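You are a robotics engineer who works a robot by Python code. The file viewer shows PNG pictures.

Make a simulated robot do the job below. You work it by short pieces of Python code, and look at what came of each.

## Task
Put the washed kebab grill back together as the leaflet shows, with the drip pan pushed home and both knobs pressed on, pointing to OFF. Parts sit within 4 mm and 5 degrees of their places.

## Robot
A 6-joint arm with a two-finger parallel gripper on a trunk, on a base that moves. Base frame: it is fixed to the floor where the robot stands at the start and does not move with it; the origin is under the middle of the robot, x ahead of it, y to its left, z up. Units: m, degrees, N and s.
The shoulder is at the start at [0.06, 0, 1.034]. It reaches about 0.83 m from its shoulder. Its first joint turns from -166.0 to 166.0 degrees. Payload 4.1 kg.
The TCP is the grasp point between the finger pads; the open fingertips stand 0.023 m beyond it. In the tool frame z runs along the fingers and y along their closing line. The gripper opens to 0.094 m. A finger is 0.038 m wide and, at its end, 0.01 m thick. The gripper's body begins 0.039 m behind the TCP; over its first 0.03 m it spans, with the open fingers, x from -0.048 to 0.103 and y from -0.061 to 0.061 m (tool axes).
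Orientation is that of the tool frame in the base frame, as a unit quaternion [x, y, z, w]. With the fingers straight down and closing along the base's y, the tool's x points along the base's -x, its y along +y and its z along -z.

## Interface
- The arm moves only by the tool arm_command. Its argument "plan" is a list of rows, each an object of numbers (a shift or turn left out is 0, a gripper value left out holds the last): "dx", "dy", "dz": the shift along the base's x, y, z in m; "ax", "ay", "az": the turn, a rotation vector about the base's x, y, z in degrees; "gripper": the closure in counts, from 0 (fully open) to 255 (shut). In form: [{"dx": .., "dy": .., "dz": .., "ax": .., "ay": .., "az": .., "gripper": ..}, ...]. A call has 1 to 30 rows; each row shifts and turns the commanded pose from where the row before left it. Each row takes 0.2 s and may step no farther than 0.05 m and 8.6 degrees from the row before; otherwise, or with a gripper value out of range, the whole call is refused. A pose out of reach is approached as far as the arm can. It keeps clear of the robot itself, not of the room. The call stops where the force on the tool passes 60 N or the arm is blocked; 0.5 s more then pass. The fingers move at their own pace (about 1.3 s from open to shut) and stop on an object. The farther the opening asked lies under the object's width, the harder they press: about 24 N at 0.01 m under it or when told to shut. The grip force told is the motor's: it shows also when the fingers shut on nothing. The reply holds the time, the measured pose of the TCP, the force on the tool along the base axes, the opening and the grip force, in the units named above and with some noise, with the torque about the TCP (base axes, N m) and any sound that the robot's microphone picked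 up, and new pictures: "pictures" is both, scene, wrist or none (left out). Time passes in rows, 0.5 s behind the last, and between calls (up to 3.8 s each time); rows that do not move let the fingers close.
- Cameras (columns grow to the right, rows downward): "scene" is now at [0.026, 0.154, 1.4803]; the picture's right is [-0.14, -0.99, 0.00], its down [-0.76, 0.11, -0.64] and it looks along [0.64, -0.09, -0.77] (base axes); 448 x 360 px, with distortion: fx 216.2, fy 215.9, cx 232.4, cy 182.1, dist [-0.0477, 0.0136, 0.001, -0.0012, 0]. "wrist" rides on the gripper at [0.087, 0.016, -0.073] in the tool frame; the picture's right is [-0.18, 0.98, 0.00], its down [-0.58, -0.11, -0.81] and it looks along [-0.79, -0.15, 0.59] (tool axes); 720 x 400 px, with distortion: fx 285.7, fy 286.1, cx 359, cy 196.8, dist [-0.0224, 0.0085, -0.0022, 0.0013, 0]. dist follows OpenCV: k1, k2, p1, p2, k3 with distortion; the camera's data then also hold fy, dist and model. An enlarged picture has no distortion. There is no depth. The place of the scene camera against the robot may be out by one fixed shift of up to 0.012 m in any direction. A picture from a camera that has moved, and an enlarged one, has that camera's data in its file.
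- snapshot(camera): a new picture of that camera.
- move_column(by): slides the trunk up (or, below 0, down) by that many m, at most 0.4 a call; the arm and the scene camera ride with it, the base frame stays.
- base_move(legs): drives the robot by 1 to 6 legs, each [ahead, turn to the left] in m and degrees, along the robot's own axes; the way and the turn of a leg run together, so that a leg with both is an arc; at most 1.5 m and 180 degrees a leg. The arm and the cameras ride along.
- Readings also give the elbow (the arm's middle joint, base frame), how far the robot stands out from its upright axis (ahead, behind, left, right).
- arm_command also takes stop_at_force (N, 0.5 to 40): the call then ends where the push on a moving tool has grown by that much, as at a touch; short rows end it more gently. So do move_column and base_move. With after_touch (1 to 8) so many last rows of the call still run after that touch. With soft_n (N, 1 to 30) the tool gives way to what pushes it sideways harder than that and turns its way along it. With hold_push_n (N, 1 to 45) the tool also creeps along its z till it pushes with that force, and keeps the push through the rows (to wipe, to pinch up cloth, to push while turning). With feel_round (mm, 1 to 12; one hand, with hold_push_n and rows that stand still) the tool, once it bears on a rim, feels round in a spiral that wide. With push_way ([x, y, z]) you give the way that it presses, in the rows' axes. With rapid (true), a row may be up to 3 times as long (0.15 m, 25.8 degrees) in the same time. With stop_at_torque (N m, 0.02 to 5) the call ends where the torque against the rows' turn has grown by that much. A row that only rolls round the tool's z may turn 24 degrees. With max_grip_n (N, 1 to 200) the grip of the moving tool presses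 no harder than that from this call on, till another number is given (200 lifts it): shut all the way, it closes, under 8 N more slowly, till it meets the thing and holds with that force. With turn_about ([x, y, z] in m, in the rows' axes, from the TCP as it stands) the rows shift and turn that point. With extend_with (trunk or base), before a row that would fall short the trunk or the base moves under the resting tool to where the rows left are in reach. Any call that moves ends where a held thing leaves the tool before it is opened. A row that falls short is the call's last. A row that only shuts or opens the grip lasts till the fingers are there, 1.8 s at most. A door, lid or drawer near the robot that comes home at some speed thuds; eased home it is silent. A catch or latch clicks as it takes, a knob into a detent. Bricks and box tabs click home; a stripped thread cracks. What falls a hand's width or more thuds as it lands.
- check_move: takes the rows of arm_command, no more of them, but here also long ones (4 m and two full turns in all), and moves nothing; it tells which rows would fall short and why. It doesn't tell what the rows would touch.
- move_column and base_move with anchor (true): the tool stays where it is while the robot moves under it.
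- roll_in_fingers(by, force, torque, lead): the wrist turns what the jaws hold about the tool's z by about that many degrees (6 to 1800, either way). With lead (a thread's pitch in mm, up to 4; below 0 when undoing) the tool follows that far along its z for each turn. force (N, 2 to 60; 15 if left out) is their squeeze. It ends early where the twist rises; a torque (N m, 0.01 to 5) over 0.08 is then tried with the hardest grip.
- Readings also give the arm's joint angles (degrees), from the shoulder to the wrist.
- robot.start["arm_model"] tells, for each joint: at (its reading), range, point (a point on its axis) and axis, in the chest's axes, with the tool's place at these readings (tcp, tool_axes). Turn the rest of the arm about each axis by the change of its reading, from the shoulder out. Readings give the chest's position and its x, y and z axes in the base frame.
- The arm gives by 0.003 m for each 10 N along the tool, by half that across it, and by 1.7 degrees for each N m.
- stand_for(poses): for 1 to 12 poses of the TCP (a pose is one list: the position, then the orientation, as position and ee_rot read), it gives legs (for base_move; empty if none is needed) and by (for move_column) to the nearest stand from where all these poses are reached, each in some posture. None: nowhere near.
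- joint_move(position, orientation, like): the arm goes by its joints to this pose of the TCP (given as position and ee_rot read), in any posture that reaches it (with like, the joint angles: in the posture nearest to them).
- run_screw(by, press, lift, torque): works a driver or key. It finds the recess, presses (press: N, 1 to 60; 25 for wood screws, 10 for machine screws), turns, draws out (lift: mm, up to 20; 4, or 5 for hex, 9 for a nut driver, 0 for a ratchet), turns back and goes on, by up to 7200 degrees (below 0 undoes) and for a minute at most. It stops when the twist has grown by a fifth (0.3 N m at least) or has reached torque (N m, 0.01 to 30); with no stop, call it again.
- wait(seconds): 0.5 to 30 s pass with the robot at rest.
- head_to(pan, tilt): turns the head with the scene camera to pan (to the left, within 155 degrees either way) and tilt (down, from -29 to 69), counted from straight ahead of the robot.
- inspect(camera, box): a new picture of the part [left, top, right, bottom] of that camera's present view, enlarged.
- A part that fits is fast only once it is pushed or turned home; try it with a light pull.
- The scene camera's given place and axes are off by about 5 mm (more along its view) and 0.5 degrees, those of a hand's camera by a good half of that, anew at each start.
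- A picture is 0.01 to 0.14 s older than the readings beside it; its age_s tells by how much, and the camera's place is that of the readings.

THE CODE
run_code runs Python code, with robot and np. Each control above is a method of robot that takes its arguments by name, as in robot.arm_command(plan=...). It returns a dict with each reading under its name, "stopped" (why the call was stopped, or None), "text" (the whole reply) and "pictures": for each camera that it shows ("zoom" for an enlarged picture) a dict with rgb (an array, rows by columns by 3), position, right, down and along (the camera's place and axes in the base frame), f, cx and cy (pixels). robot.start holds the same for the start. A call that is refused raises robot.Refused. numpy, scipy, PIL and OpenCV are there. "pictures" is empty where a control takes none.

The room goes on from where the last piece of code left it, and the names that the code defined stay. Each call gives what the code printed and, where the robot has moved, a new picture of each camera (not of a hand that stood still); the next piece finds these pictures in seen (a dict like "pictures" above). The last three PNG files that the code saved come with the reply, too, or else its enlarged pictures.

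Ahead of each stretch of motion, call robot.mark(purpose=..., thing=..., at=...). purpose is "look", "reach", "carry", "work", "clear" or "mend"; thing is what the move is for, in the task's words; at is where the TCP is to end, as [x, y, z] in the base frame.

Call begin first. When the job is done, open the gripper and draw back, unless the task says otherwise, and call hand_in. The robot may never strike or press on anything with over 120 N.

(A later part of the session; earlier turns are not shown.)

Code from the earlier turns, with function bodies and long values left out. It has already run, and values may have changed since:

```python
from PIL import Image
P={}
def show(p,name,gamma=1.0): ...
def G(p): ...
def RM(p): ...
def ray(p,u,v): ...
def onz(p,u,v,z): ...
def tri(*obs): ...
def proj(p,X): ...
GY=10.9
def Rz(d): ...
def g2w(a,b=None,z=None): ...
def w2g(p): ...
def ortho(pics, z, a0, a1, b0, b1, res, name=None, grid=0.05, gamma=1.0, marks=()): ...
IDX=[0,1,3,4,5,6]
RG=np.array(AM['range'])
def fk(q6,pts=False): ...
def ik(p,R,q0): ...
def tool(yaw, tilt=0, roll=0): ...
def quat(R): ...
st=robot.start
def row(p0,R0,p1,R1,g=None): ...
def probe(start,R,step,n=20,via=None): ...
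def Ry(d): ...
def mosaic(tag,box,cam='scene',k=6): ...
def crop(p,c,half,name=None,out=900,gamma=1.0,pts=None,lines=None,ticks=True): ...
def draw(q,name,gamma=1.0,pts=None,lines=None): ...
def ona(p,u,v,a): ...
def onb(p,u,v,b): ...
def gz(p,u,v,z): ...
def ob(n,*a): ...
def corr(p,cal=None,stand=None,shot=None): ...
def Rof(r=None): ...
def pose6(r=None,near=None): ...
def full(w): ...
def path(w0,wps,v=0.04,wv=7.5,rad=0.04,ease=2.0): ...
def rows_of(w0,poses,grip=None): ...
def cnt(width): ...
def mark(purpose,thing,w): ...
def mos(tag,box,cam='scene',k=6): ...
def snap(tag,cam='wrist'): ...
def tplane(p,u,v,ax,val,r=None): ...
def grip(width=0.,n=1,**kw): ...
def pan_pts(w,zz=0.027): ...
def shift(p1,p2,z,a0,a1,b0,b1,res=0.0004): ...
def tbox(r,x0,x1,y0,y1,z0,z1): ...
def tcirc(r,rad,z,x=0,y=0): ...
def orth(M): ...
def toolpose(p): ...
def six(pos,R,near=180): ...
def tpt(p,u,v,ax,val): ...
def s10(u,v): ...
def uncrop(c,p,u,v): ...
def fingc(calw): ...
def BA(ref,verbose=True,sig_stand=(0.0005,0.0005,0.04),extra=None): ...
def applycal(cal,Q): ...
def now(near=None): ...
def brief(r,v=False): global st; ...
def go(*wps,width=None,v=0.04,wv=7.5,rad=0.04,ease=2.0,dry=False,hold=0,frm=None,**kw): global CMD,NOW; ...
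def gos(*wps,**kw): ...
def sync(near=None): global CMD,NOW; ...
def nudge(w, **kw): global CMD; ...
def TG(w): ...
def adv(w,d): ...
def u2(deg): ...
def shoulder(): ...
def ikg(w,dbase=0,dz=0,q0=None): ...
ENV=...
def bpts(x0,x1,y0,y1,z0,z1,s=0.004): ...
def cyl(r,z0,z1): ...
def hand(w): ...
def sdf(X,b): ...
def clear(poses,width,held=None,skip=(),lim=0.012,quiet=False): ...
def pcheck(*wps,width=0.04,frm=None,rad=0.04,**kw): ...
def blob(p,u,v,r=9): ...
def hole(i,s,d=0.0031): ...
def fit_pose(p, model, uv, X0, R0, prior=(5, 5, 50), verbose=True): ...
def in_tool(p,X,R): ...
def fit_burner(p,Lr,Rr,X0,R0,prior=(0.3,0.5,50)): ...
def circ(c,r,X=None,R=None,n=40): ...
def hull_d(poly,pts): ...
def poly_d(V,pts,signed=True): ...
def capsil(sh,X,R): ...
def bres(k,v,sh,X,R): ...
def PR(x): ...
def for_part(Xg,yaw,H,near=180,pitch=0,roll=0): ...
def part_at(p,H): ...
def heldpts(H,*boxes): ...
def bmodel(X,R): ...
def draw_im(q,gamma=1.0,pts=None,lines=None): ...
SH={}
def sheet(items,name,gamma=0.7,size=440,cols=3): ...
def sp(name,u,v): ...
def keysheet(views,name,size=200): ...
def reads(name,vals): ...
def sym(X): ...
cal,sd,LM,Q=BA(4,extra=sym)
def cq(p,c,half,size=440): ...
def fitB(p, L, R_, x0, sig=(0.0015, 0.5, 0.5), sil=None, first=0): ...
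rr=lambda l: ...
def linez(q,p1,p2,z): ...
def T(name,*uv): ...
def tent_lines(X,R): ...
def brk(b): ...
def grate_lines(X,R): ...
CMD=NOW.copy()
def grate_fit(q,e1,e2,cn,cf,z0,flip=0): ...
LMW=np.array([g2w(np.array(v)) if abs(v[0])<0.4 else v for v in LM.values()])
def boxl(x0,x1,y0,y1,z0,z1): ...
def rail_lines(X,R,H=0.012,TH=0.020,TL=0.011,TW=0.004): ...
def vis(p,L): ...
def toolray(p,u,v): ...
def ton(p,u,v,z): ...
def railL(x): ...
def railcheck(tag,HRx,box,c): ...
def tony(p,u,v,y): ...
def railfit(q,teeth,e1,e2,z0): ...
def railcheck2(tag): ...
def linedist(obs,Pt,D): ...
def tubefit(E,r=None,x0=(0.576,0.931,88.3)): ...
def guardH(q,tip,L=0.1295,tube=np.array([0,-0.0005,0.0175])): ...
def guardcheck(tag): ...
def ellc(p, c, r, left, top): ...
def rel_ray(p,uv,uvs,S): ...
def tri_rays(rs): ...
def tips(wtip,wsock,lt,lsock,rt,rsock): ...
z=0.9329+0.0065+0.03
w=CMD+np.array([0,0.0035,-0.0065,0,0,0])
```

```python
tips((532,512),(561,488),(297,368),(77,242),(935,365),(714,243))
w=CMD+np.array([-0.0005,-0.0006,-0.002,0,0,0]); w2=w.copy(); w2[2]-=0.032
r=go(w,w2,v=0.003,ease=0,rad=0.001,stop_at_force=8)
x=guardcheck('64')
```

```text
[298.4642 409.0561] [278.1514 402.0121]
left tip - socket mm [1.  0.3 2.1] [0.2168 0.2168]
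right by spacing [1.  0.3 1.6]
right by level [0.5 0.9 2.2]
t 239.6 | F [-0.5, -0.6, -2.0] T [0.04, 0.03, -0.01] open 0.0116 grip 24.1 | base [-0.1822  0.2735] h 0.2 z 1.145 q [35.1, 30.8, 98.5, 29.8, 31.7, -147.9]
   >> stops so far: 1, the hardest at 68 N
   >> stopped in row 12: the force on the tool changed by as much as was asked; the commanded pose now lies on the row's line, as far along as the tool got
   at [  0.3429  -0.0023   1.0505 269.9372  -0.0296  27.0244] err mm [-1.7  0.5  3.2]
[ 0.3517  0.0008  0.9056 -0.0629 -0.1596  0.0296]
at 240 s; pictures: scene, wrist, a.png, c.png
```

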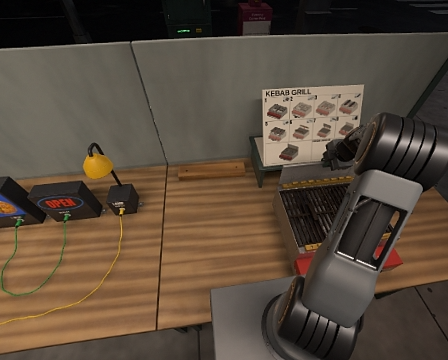

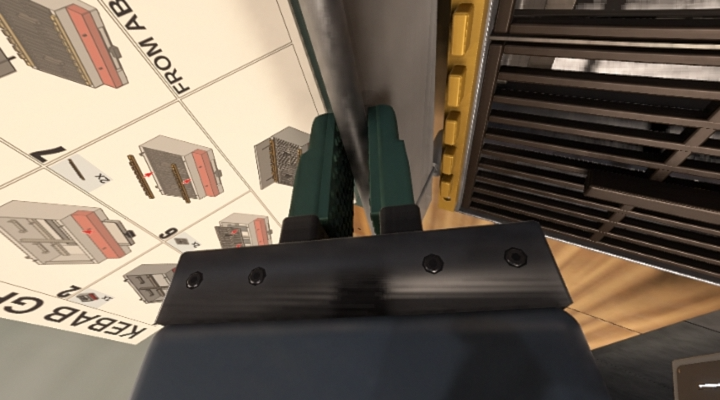

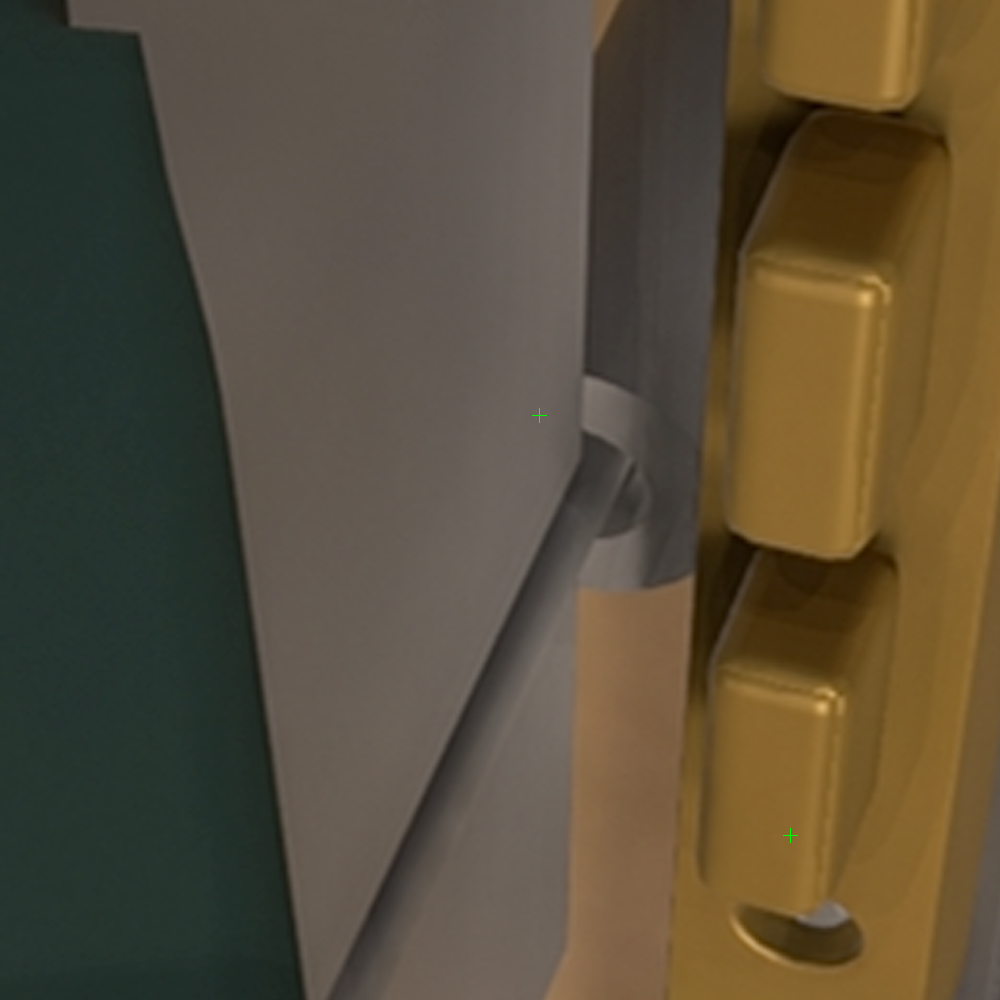

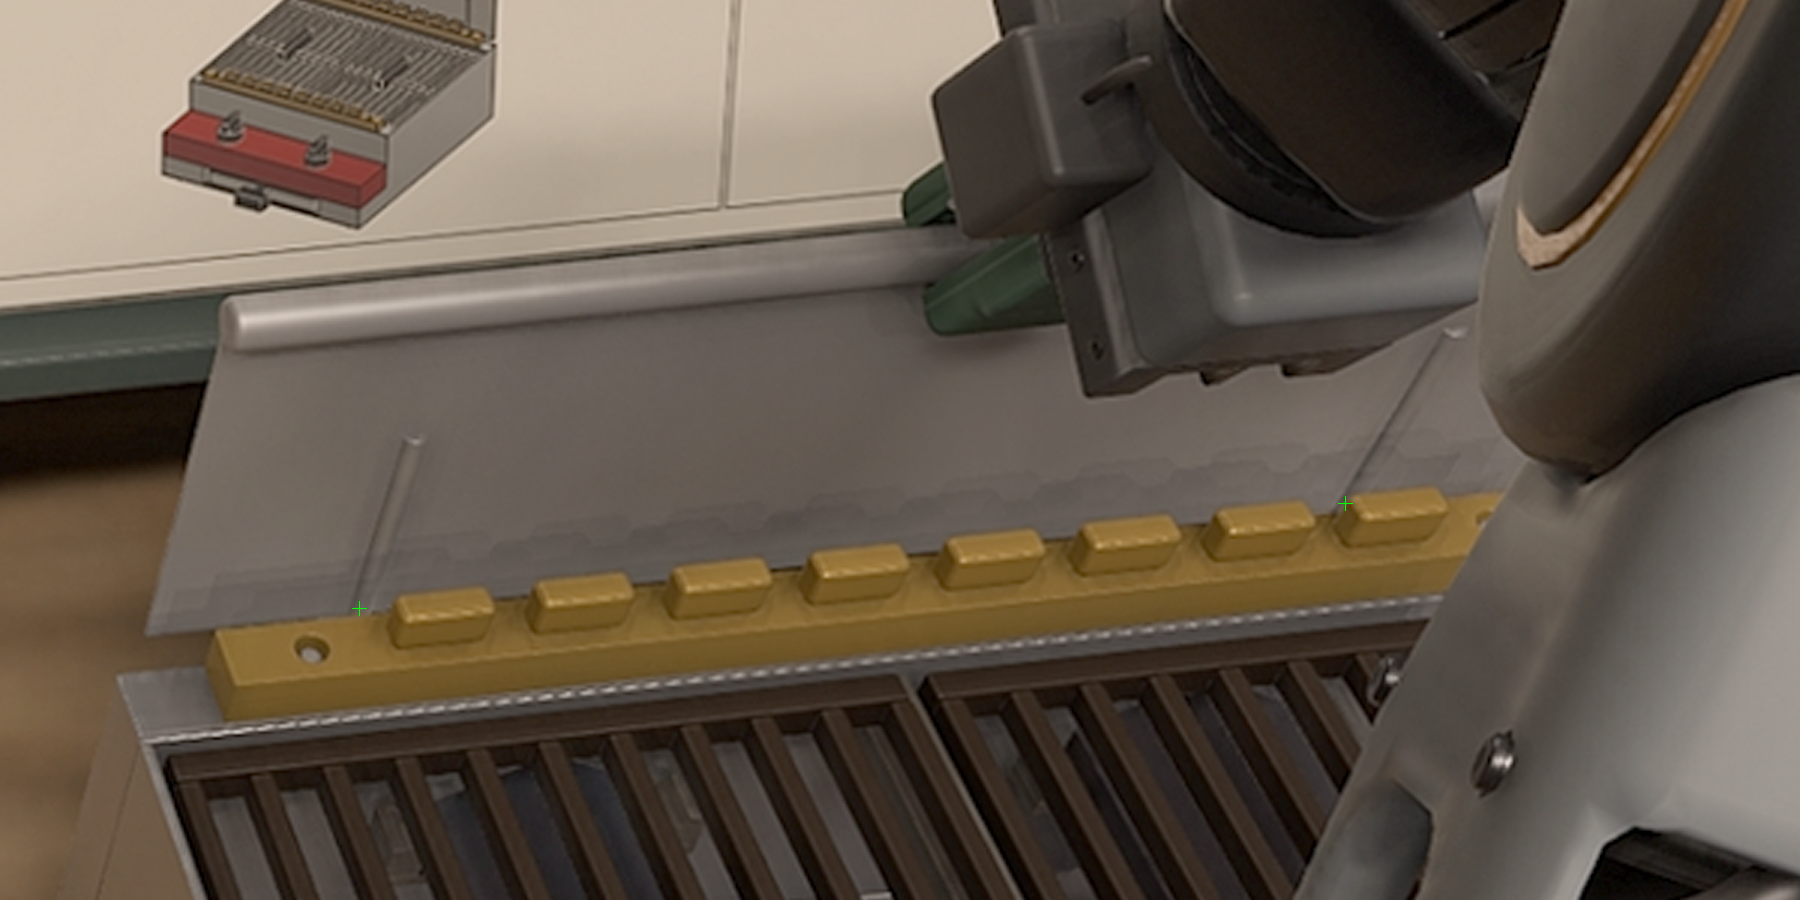

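```python
ENV['guardS']=(0.345,0.362,-0.173,0.168,0.93,1.04)
w1=adv(CMD,-0.05); w2=np.array([0.275,0.22,1.12,270,0,0])
c=pcheck(w1,w2,width=0.042,rad=0.04); ok=go(w1,w2,dry=True)
if ok:
    mark('clear','back guard',w2)
    grip(0.042)
    r=go(w1,w2,width=0.042,rad=0.04,v=0.035,ease=2.5,hold=1)
    mos('m65',[262,140,420,290],'scene')
    GL=[g2w(np.array([[0.3537,0.167,0.933],[0.3537,0.167,1.033],[0.3532,-0.1727,1.033],[0.3532,-0.1727,0.933]]))]
    crop('m65',g2w(np.array([0.33,-0.05,0.96])),(380,220),'c',1800,gamma=0.7,lines=GL)
```

```text
clearance mm: [('finger', 'guardS', np.float64(9.2), [0.339, -0.002, 1.058])]
9 rows; every row is in reach
t 240.8 | F [-0.2, -0.2, -0.2] T [0.0, 0.01, 0.0] open 0.0417 grip 0.1 | base [-0.1822  0.2735] h 0.2 z 1.145 q [35.1, 30.8, 98.4, 29.8, 31.7, -147.9]
   >> mean force: [-0.27, 0.24, -0.34]
   >> stops so far: 1, the hardest at 68 N
t 243.5 | F [0.1, 0.4, -0.8] T [-0.01, 0.0, 0.04] open 0.0417 grip 0.1 | base [-0.1822  0.2735] h 0.2 z 1.145 q [7.0, 11.2, 110.3, -0.5, 58.2, -96.7]
   >> stops so far: 1, the hardest at 68 N
   at [  0.2754   0.2201   1.12   270.0175   0.5076   0.2418] err mm [ 0.4  0.1 -0. ]
at 244 s; pictures: scene, wrist, c.png
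```

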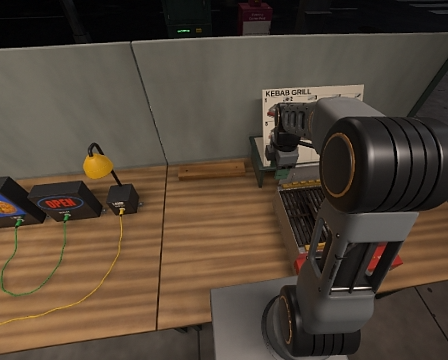

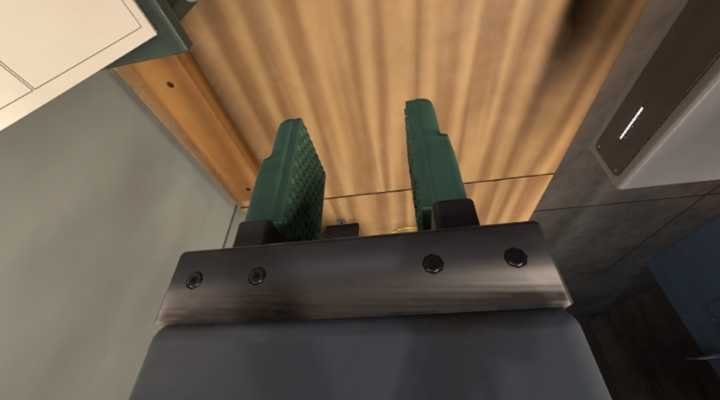

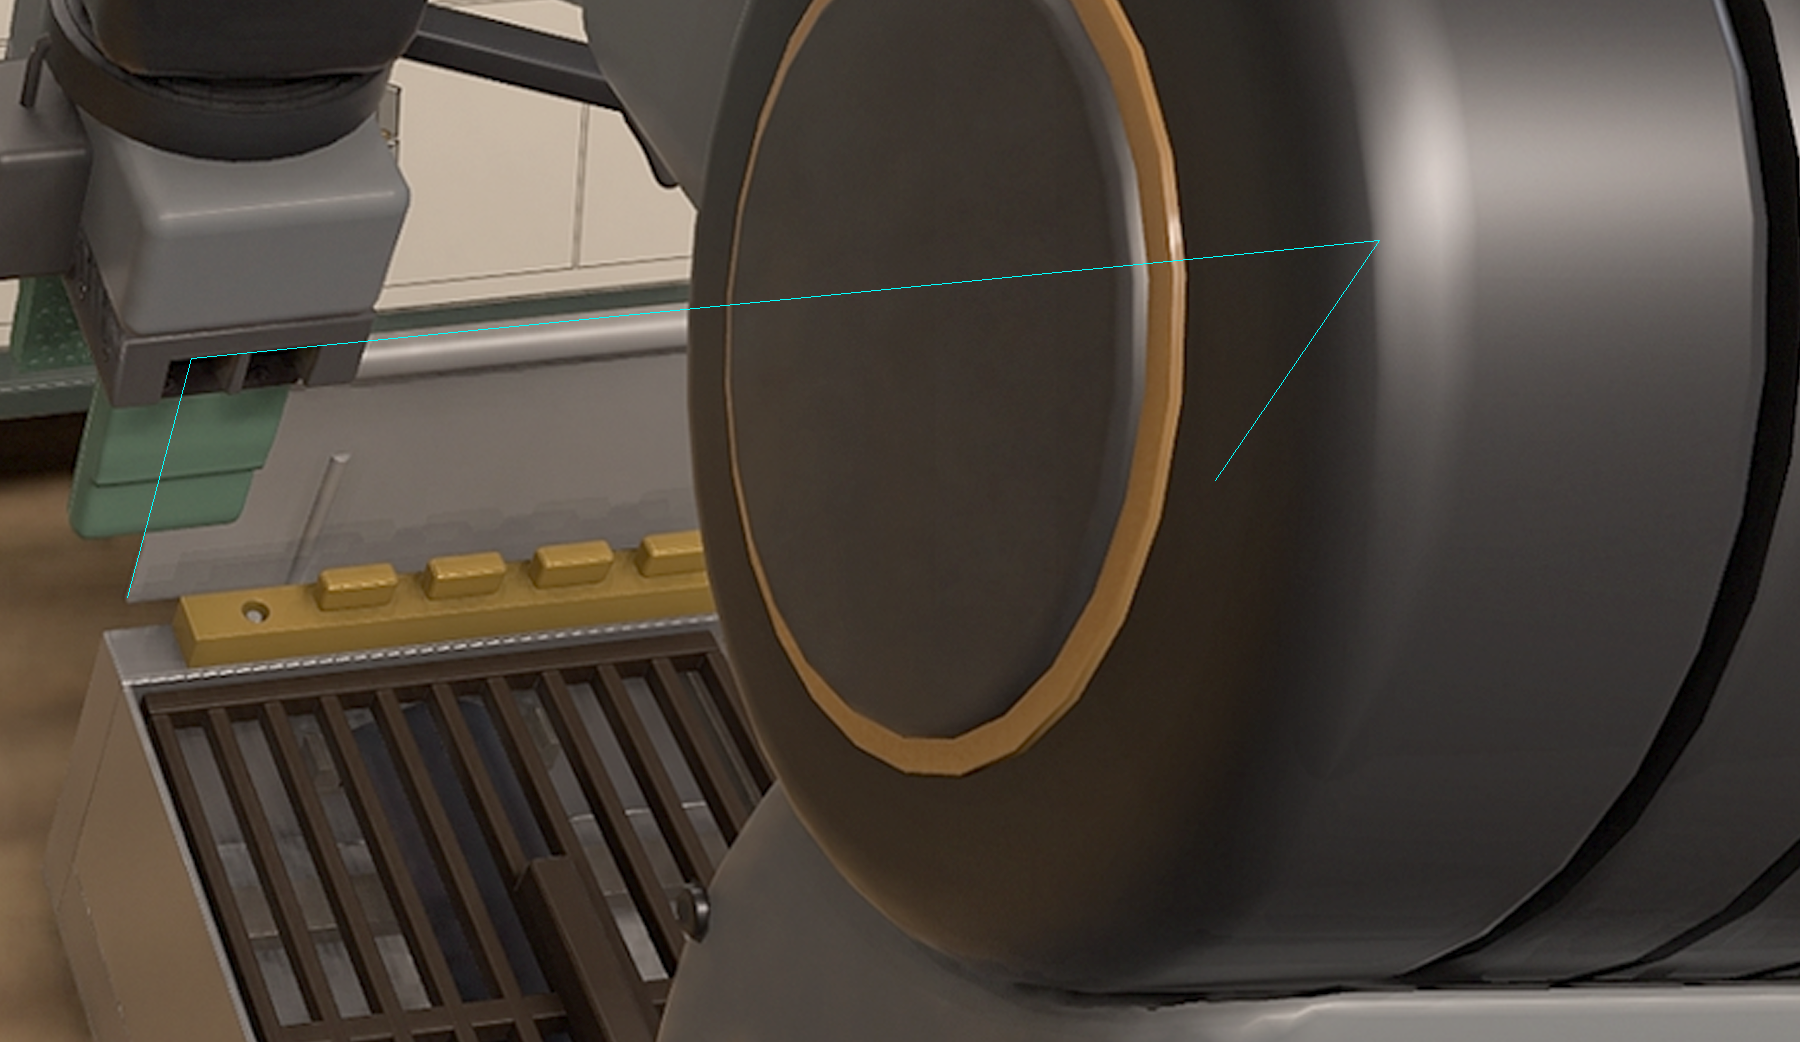

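```python
def drive(p0,legs,n=40):
    x,y,h=p0; out=[]
    for d,t in legs:
        for i in range(n):
            h+=t/n/2; x+=d/n*np.cos(np.radians(h)); y+=d/n*np.sin(np.radians(h)); h+=t/n/2; out.append((x,y,h))
    return np.array(out)
c0=w2g(np.array(st['chest position'])); ax=np.array(st['chest axes']); h0=np.degrees(np.arctan2(ax[0,1],ax[0,0]))-GY; print(c0,h0,RG[IDX])
legs=[[-0.126,0],[-0.063,-90],[0.48,0],[0.063,90]]
tr=drive((c0[0],c0[1],h0),legs); print(tr[-1])
def rectd(p,pose,x0,x1,y0,y1):
    c,s=np.cos(np.radians(pose[2])),np.sin(np.radians(pose[2])); d=np.array(p)-pose[:2]; u,v=c*d[0]+s*d[1],-s*d[0]+c*d[1]
    return np.hypot(max(x0-u,u-x1,0),max(y0-v,v-y1,0))
for n,p in dict(legL=(0.005,0.57),legL2=(0.005,0.68),legR=(0.005,-0.57),legR2=(0.045,-0.57)).items(): print(n,min(rectd(p,q,-.255,.255,-.276,.276) for q in tr[20:]))
print('block max a',max((np.array([[.18,.19],[.18,-.1],[-.24,.19]])@np.array([np.cos(np.radians(q[2])),-np.sin(np.radians(q[2]))])).max()+q[0] for q in tr[40:]))
def ik_at(c,w,q0=(0,40,100,0,40,0)):
    C=Rz(GY); cw=g2w(np.array(c)); w=full(w); return ik(C.T@(g2w(w[:3])-cw),C.T@tool(*w[3:]),np.array(q0,float))
for c in ((-0.31,-0.21,1.145),(-0.215,-0.21,1.145)):
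    for n,w in dict(kB=(0.293,-0.259,0.84,270),kA=(0.444,-0.35,0.84,252),kAup=(0.444,-0.35,0.9,252),sR=(0.032,-0.082,0.92,180),sRup=(0.032,-0.082,0.99,180),sL=(0.032,0.078,0.92,180)).items(): print(c,n,ik_at(c,w)[0].round(0),round(ik_at(c,w)[1],4))
```

```text
[-0.1841  0.2694  1.145 ] 0.05261100563775045 [[-164.  164.]
 [ -84.  118.]
 [   2.  147.]
 [-164.  164.]
 [-115.  115.]
 [-172.  172.]]
[-0.3096 -0.2107  0.0526]
legL 0.024462247722677473
legL2 0.13445826321963808
legR 0.1024572696195001
legR2 0.12980265954644707
block max a -0.07545896248964323
(-0.31, -0.21, 1.145) kB [  5.  64.  75.   0.  41. -95.] 0.0
(-0.31, -0.21, 1.145) kA [ 11.  94.  13.   0.  64. -83.] 0.0505
(-0.31, -0.21, 1.145) kAup [ 11.  89.  13.   0.  70. -83.] 0.0439
(-0.31, -0.21, 1.145) sR [-24.  27. 136.   0.  18.  24.] 0.0
(-0.31, -0.21, 1.145) sRup [-24.  14. 136.   0.  30.  24.] 0.0
(-0.31, -0.21, 1.145) sL [-46.  36. 116.   0.  28.  46.] 0.0
(-0.215, -0.21, 1.145) kB [  6.  53. 101.   0.  26. -96.] 0.0
(-0.215, -0.21, 1.145) kA [ 13.  79.  44.   0.  57. -85.] 0.0
(-0.215, -0.21, 1.145) kAup [ 13.  70.  50.   0.  60. -85.] 0.0
(-0.215, -0.21, 1.145) sR [-34.  23. 147.   0.  14.  34.] 0.0175
(-0.215, -0.21, 1.145) sRup [-34.   6. 147.   0.  31.  34.] 0.0205
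(-0.215, -0.21, 1.145) sL [-57.  30. 129.   0.  21.  57.] 0.0
at 244 s; pictures: none, as the robot has not moved
```

```python
mark('reach','knob',[0.293,-0.259,0.84])
r=robot.base_move(legs=legs); brief(r)
sync(270); print(CMD)
mos('mw66',[0,0,720,400],'wrist',3); mos('m66',[110,120,310,300],'scene')
crop('m66',g2w(np.array([0.2,-0.05,0.93])),(480,400),'c',1600,gamma=0.7,pts=LMW,lines=GL)
crop('mw66',(1080,400),(1100,420),'a',1800,gamma=0.7,pts=LMW)
```

```text
t 254.9 | F [-1.3, -0.9, -0.4] T [0.02, -0.01, -0.02] open 0.0417 grip 0.1 | base [-0.3093 -0.2191] h -0.8 z 1.1441 q [7.1, 11.1, 110.4, -0.1, 58.3, -97.3]
   >> stops so far: 1, the hardest at 68 N
[  0.1508  -0.2755   1.1202 269.3461   0.1466   0.2158]
at 255 s; pictures: scene, wrist, c.png, a.png
```

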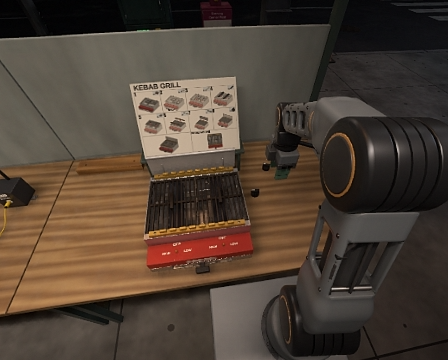

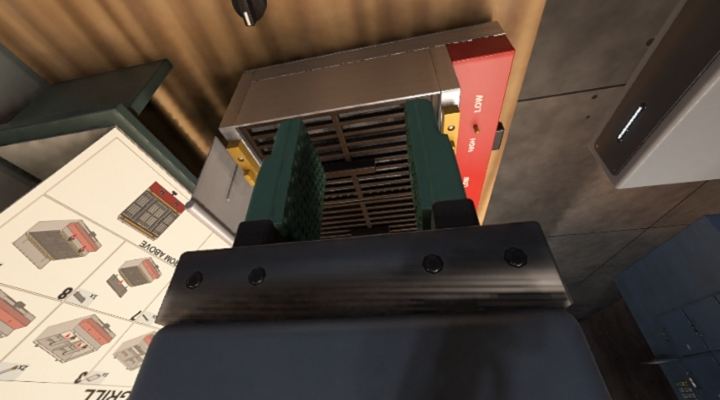

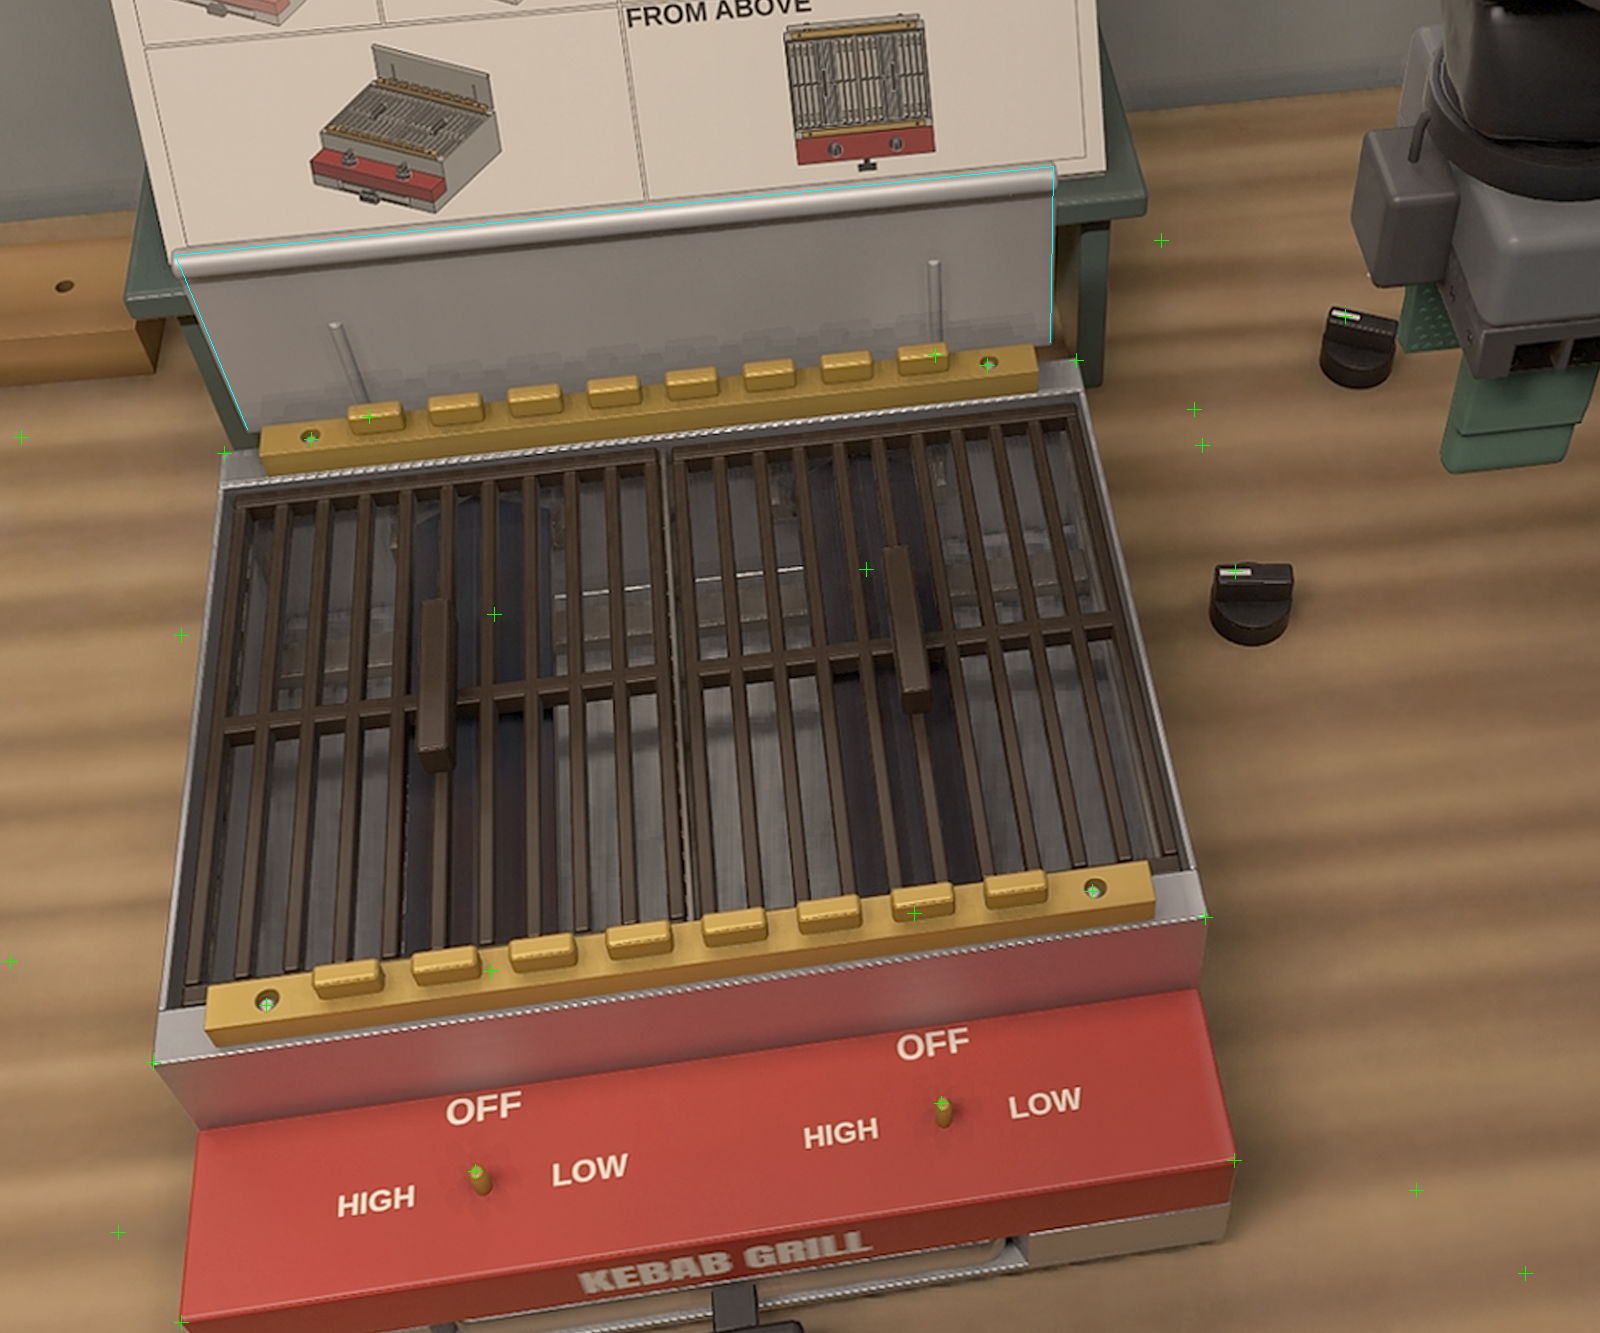

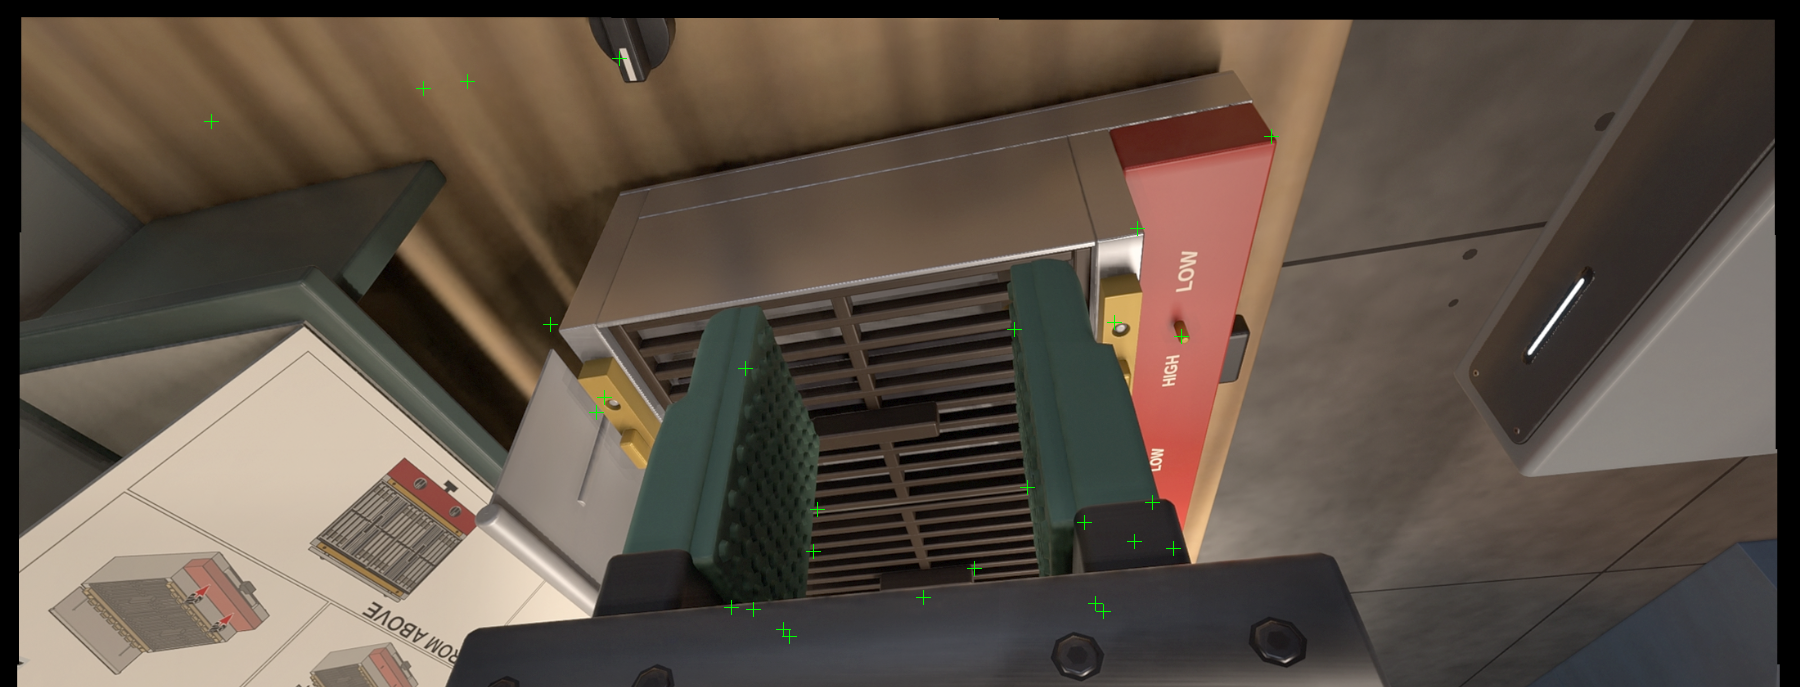

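```python
ENV['block']=(-0.55,-0.13,-0.31,-0.02,0.88,0.985)
mos('mw66b',[100,160,200,290],'wrist',6)
q=P['mw66b']; h,w=q['rgb'].shape[:2]
im=Image.fromarray(q['rgb']).rotate(90,expand=True); im=im.resize((int(im.width*1.4),int(im.height*1.4)),Image.BICUBIC); im.save('a.png'); print(im.size)
mos('mw66c',[10,210,120,330],'wrist',6)
q=P['mw66c']; im=Image.fromarray(q['rgb']).rotate(90,expand=True); im.save('b.png'); print(im.size)
kB=g2w(np.array([0.293,-0.259,0.818])); kA=g2w(np.array([0.444,-0.35,0.818]))
mos('mw66d',[215,0,290,40],'wrist',6)
sheet([('m66',kB,36,None,None),('m57',kA,36,None,None),('m66',kA,36,None,None),('m66',LM['stemL'],18,None,None),('m66',LM['stemR'],18,None,None),('mw66d',kB+[0,0,0.005],130,None,None)],'d',cols=3,size=600,gamma=0.5)
```

```text
(1079, 1009)
(713, 721)
at 255 s; pictures: a.png, b.png, d.png
```

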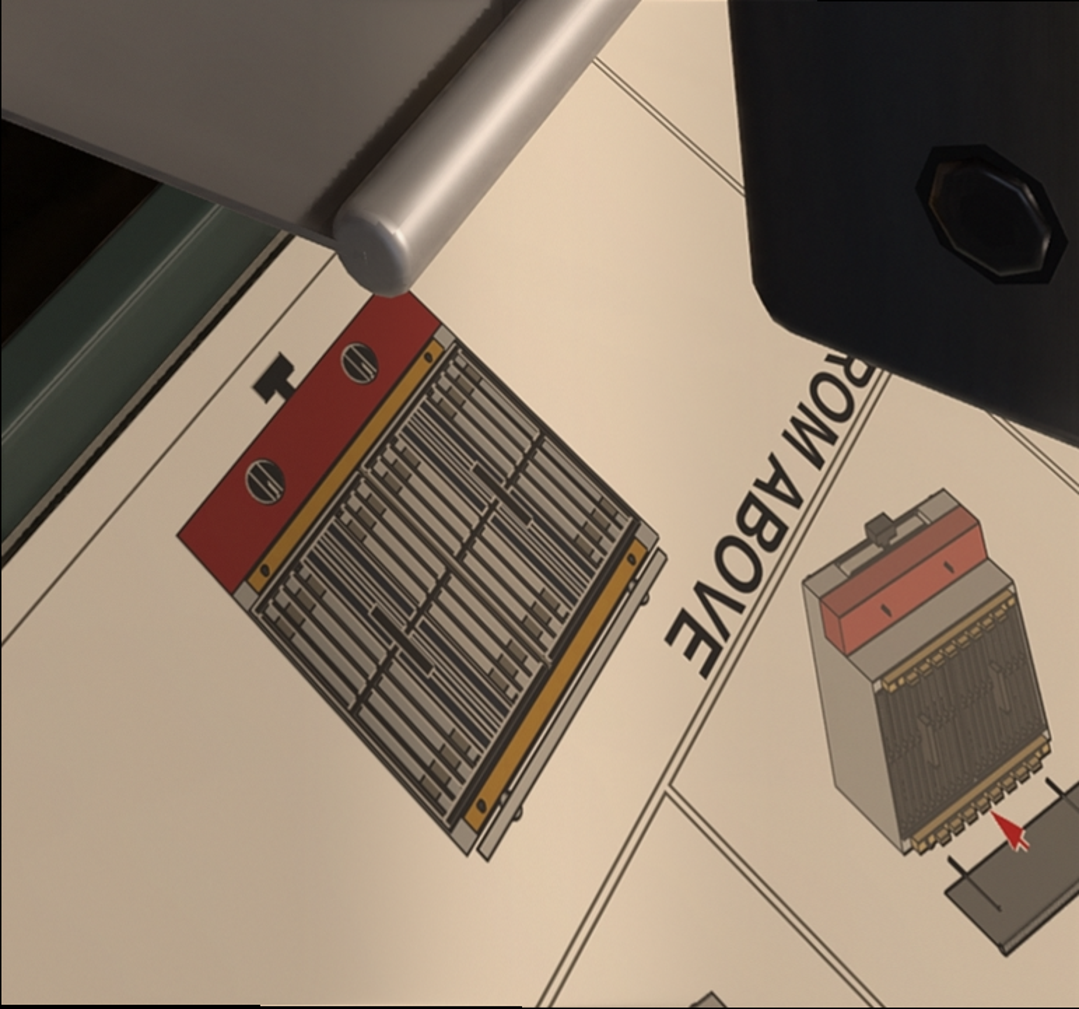

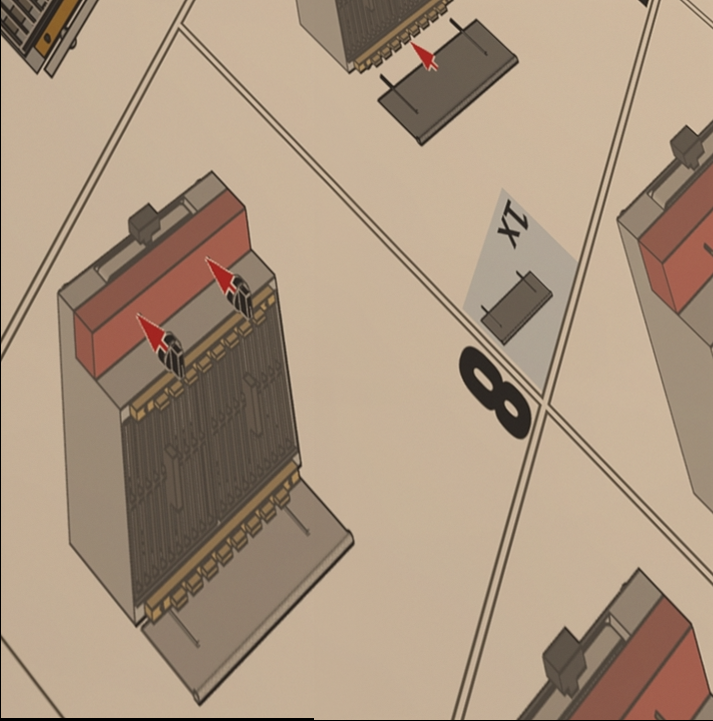

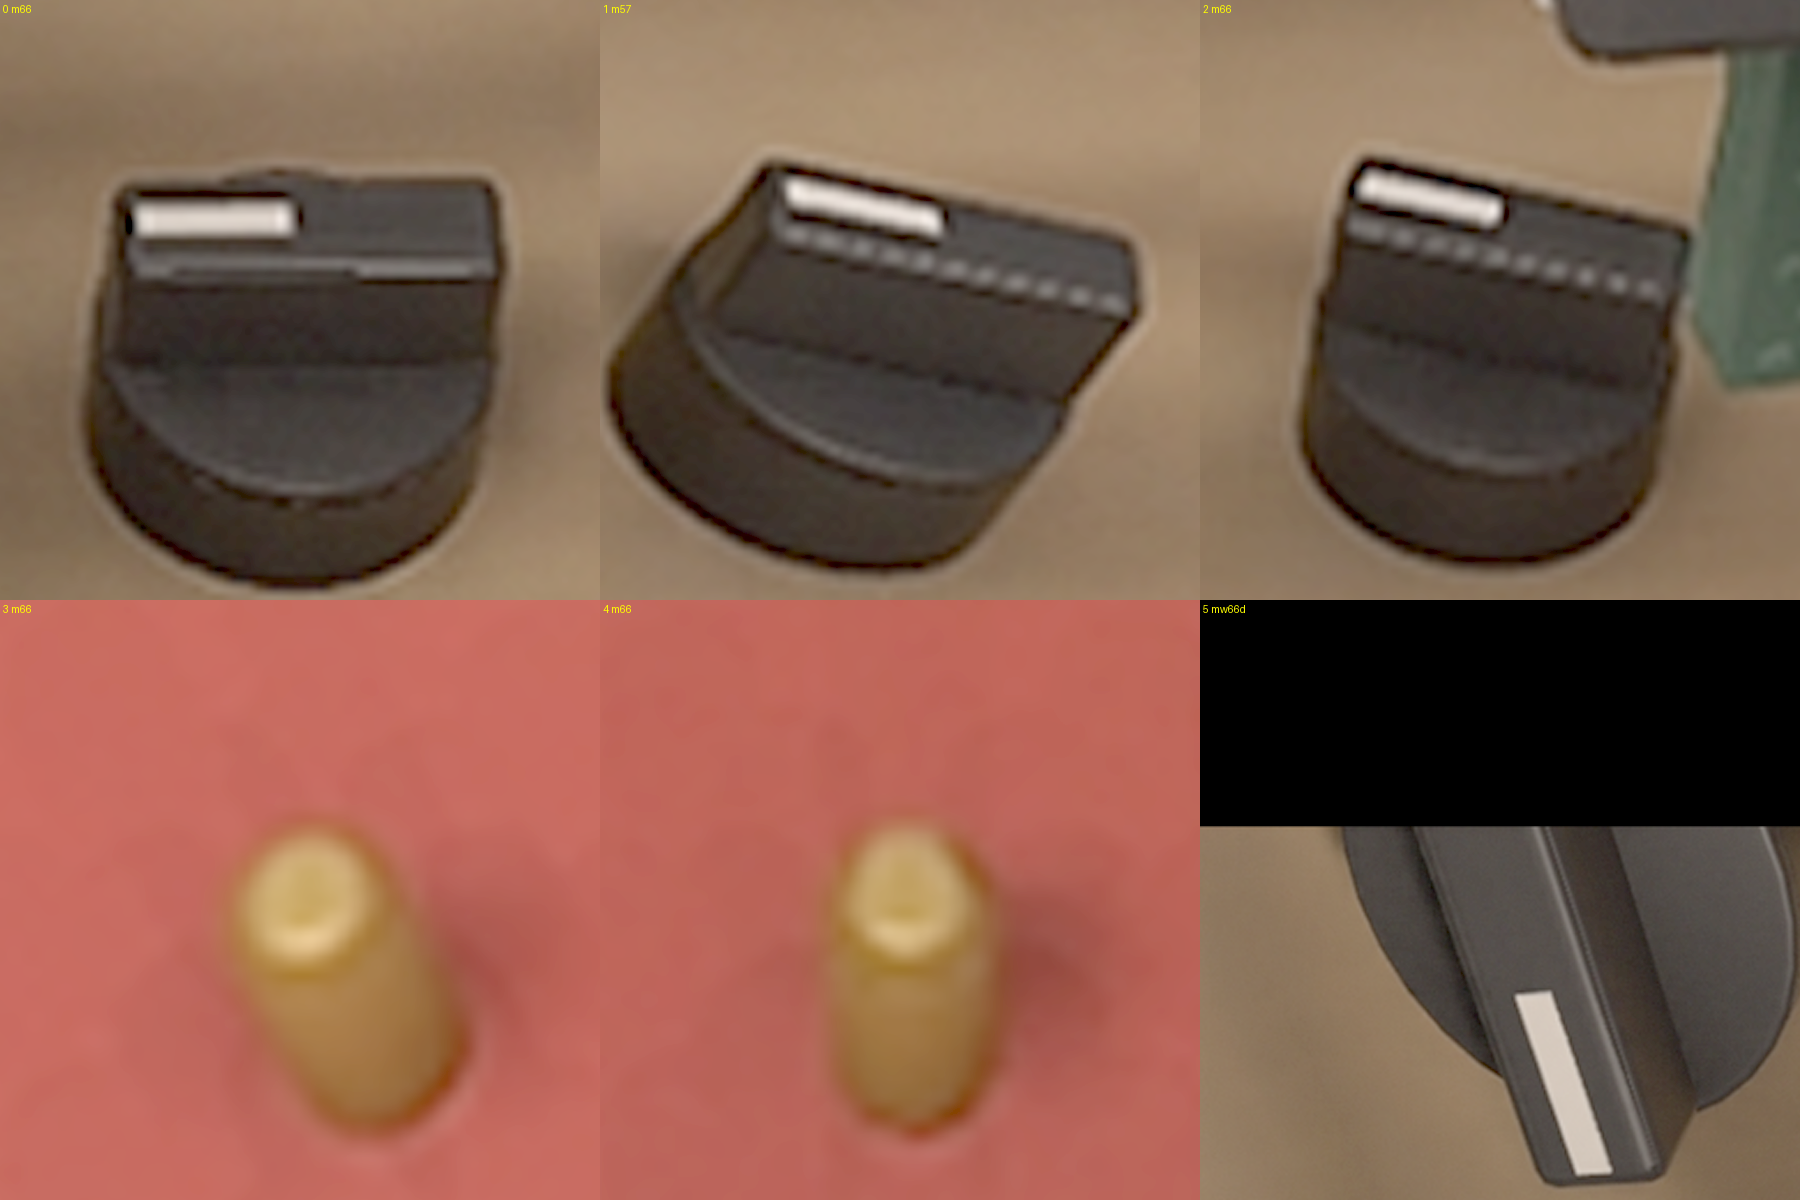

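```python
def gzs(u,v,z): return gz(*sp('d',u,v),z)
print('markA',T('d',(865,206),(1430,200)))
for z in (0.8306,):
    for n,c in dict(B=[(118,180),(494,180),(500,275),(128,275)],A=[(1358,157),(1690,228),(1672,305),(1340,232)],A57=[(772,160),(1130,236),(1140,312),(778,237)]).items():
        Q=np.array([gzs(*u,z) for u in c]); d=(Q[0]-Q[1]+Q[3]-Q[2])/2
        print(n,Q.mean(0),'len',np.linalg.norm(d),'w',np.linalg.norm(Q[0]-Q[3]),'heading',np.degrees(np.arctan2(d[1],d[0])))
print('wrist mark heading',linez(SH['d'][2][5][0],(333,393),(394,574),0.8306))
def knob_lines(X,R,r=0.018,h=0.016,H=0.032,L=0.017,W=0.005):
    o=[circ((0,0,0),r,X,R),circ((0,0,h),r,X,R)]
    for z in (h,H): o.append(np.array([[a,b,z] for a,b in ((-L,-W),(L,-W),(L,W),(-L,W),(-L,-W))])@R.T+X)
    return o
xB=np.array([0.2932,-0.2592,0.7986,83,0,0]); xA=np.array([0.4435,-0.350,0.7986,68,0,0])
sheet([('m66',kB,36,None,knob_lines(*PR(xB))),('m57',kA,36,None,knob_lines(*PR(xA))),('m66',kA,36,None,knob_lines(*PR(xA)))],'a',cols=3,size=600,gamma=0.5)
```

```text
markA (array([ 0.4477, -0.3421,  0.8296]), array([0.2, 0.2]))
B [ 0.2918 -0.2585  0.8306] len 0.03426545232434203 w 0.011006274666742118 heading 81.223685599914
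A [ 0.4416 -0.3493  0.8306] len 0.03418777428811143 w 0.011102842716134206 heading 63.8870934462732
A57 [ 0.4416 -0.3476  0.8306] len 0.03364287040541908 w 0.01120975514070829 heading 64.39759400220154
wrist mark heading (array([ 0.2906, -0.2543,  0.8306]), array([ 0.2926, -0.2403,  0.8306]), -8.39)
at 255 s; pictures: a.png
```

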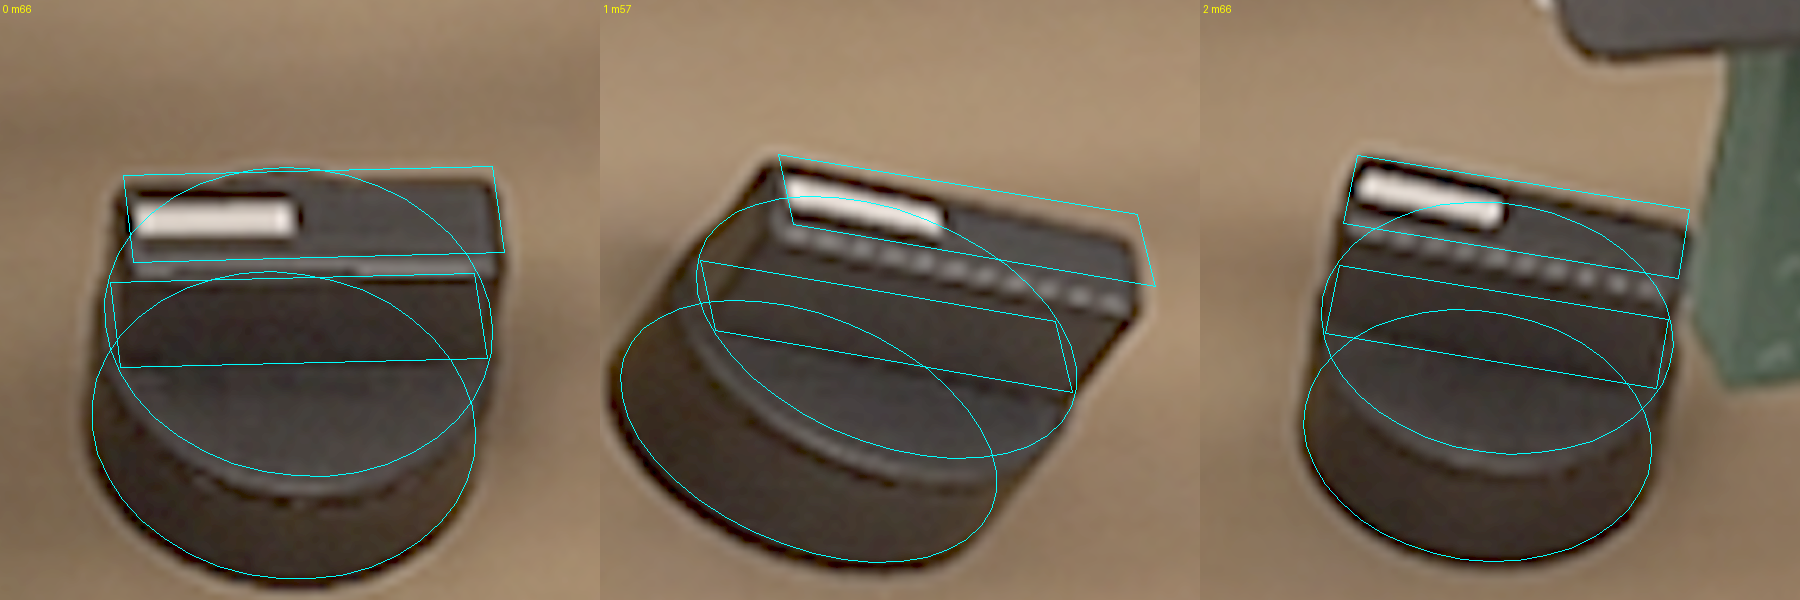

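```python
ENV.pop('knobB',None)
wk=np.array([0.2925,-0.2585,0.843,261.3,0,0])
w1=wk.copy(); w1[2]=0.96; w1[0]-=0.01; w1[3]=262
c=pcheck(w1,wk,width=0.036,rad=0.07,lim=0.025)
if go(w1,wk,dry=True,rad=0.07) and c>0.01:
    mark('reach','knob',wk)
    r=go(w1,wk,width=0.036,rad=0.07,v=0.032,ease=2.5,hold=2)
    mos('mw67',[260,40,460,240],'wrist',4)
    crop('mw67',kB,(330,330),'a',1100,gamma=0.5)
```

```text
clearance mm: [('finger', 'table', np.float64(21.4), [0.292, -0.258, 0.843])]
11 rows; every row is in reach
t 258.0 | F [0.0, 0.7, 0.2] T [0.03, 0.0, 0.0] open 0.0353 grip 0.1 | base [-0.3093 -0.2191] h -0.8 z 1.144 q [3.3, 63.2, 76.1, 0.0, 40.7, -85.7]
   >> mean force: [0.25, 0.17, 0.12]
   >> stops so far: 1, the hardest at 68 N
   at [  0.2937  -0.2591   0.8434 261.4621  -0.0194   0.1477] err mm [ 1.2 -0.6  0.4]
at 258 s; pictures: scene, wrist, a.png
```

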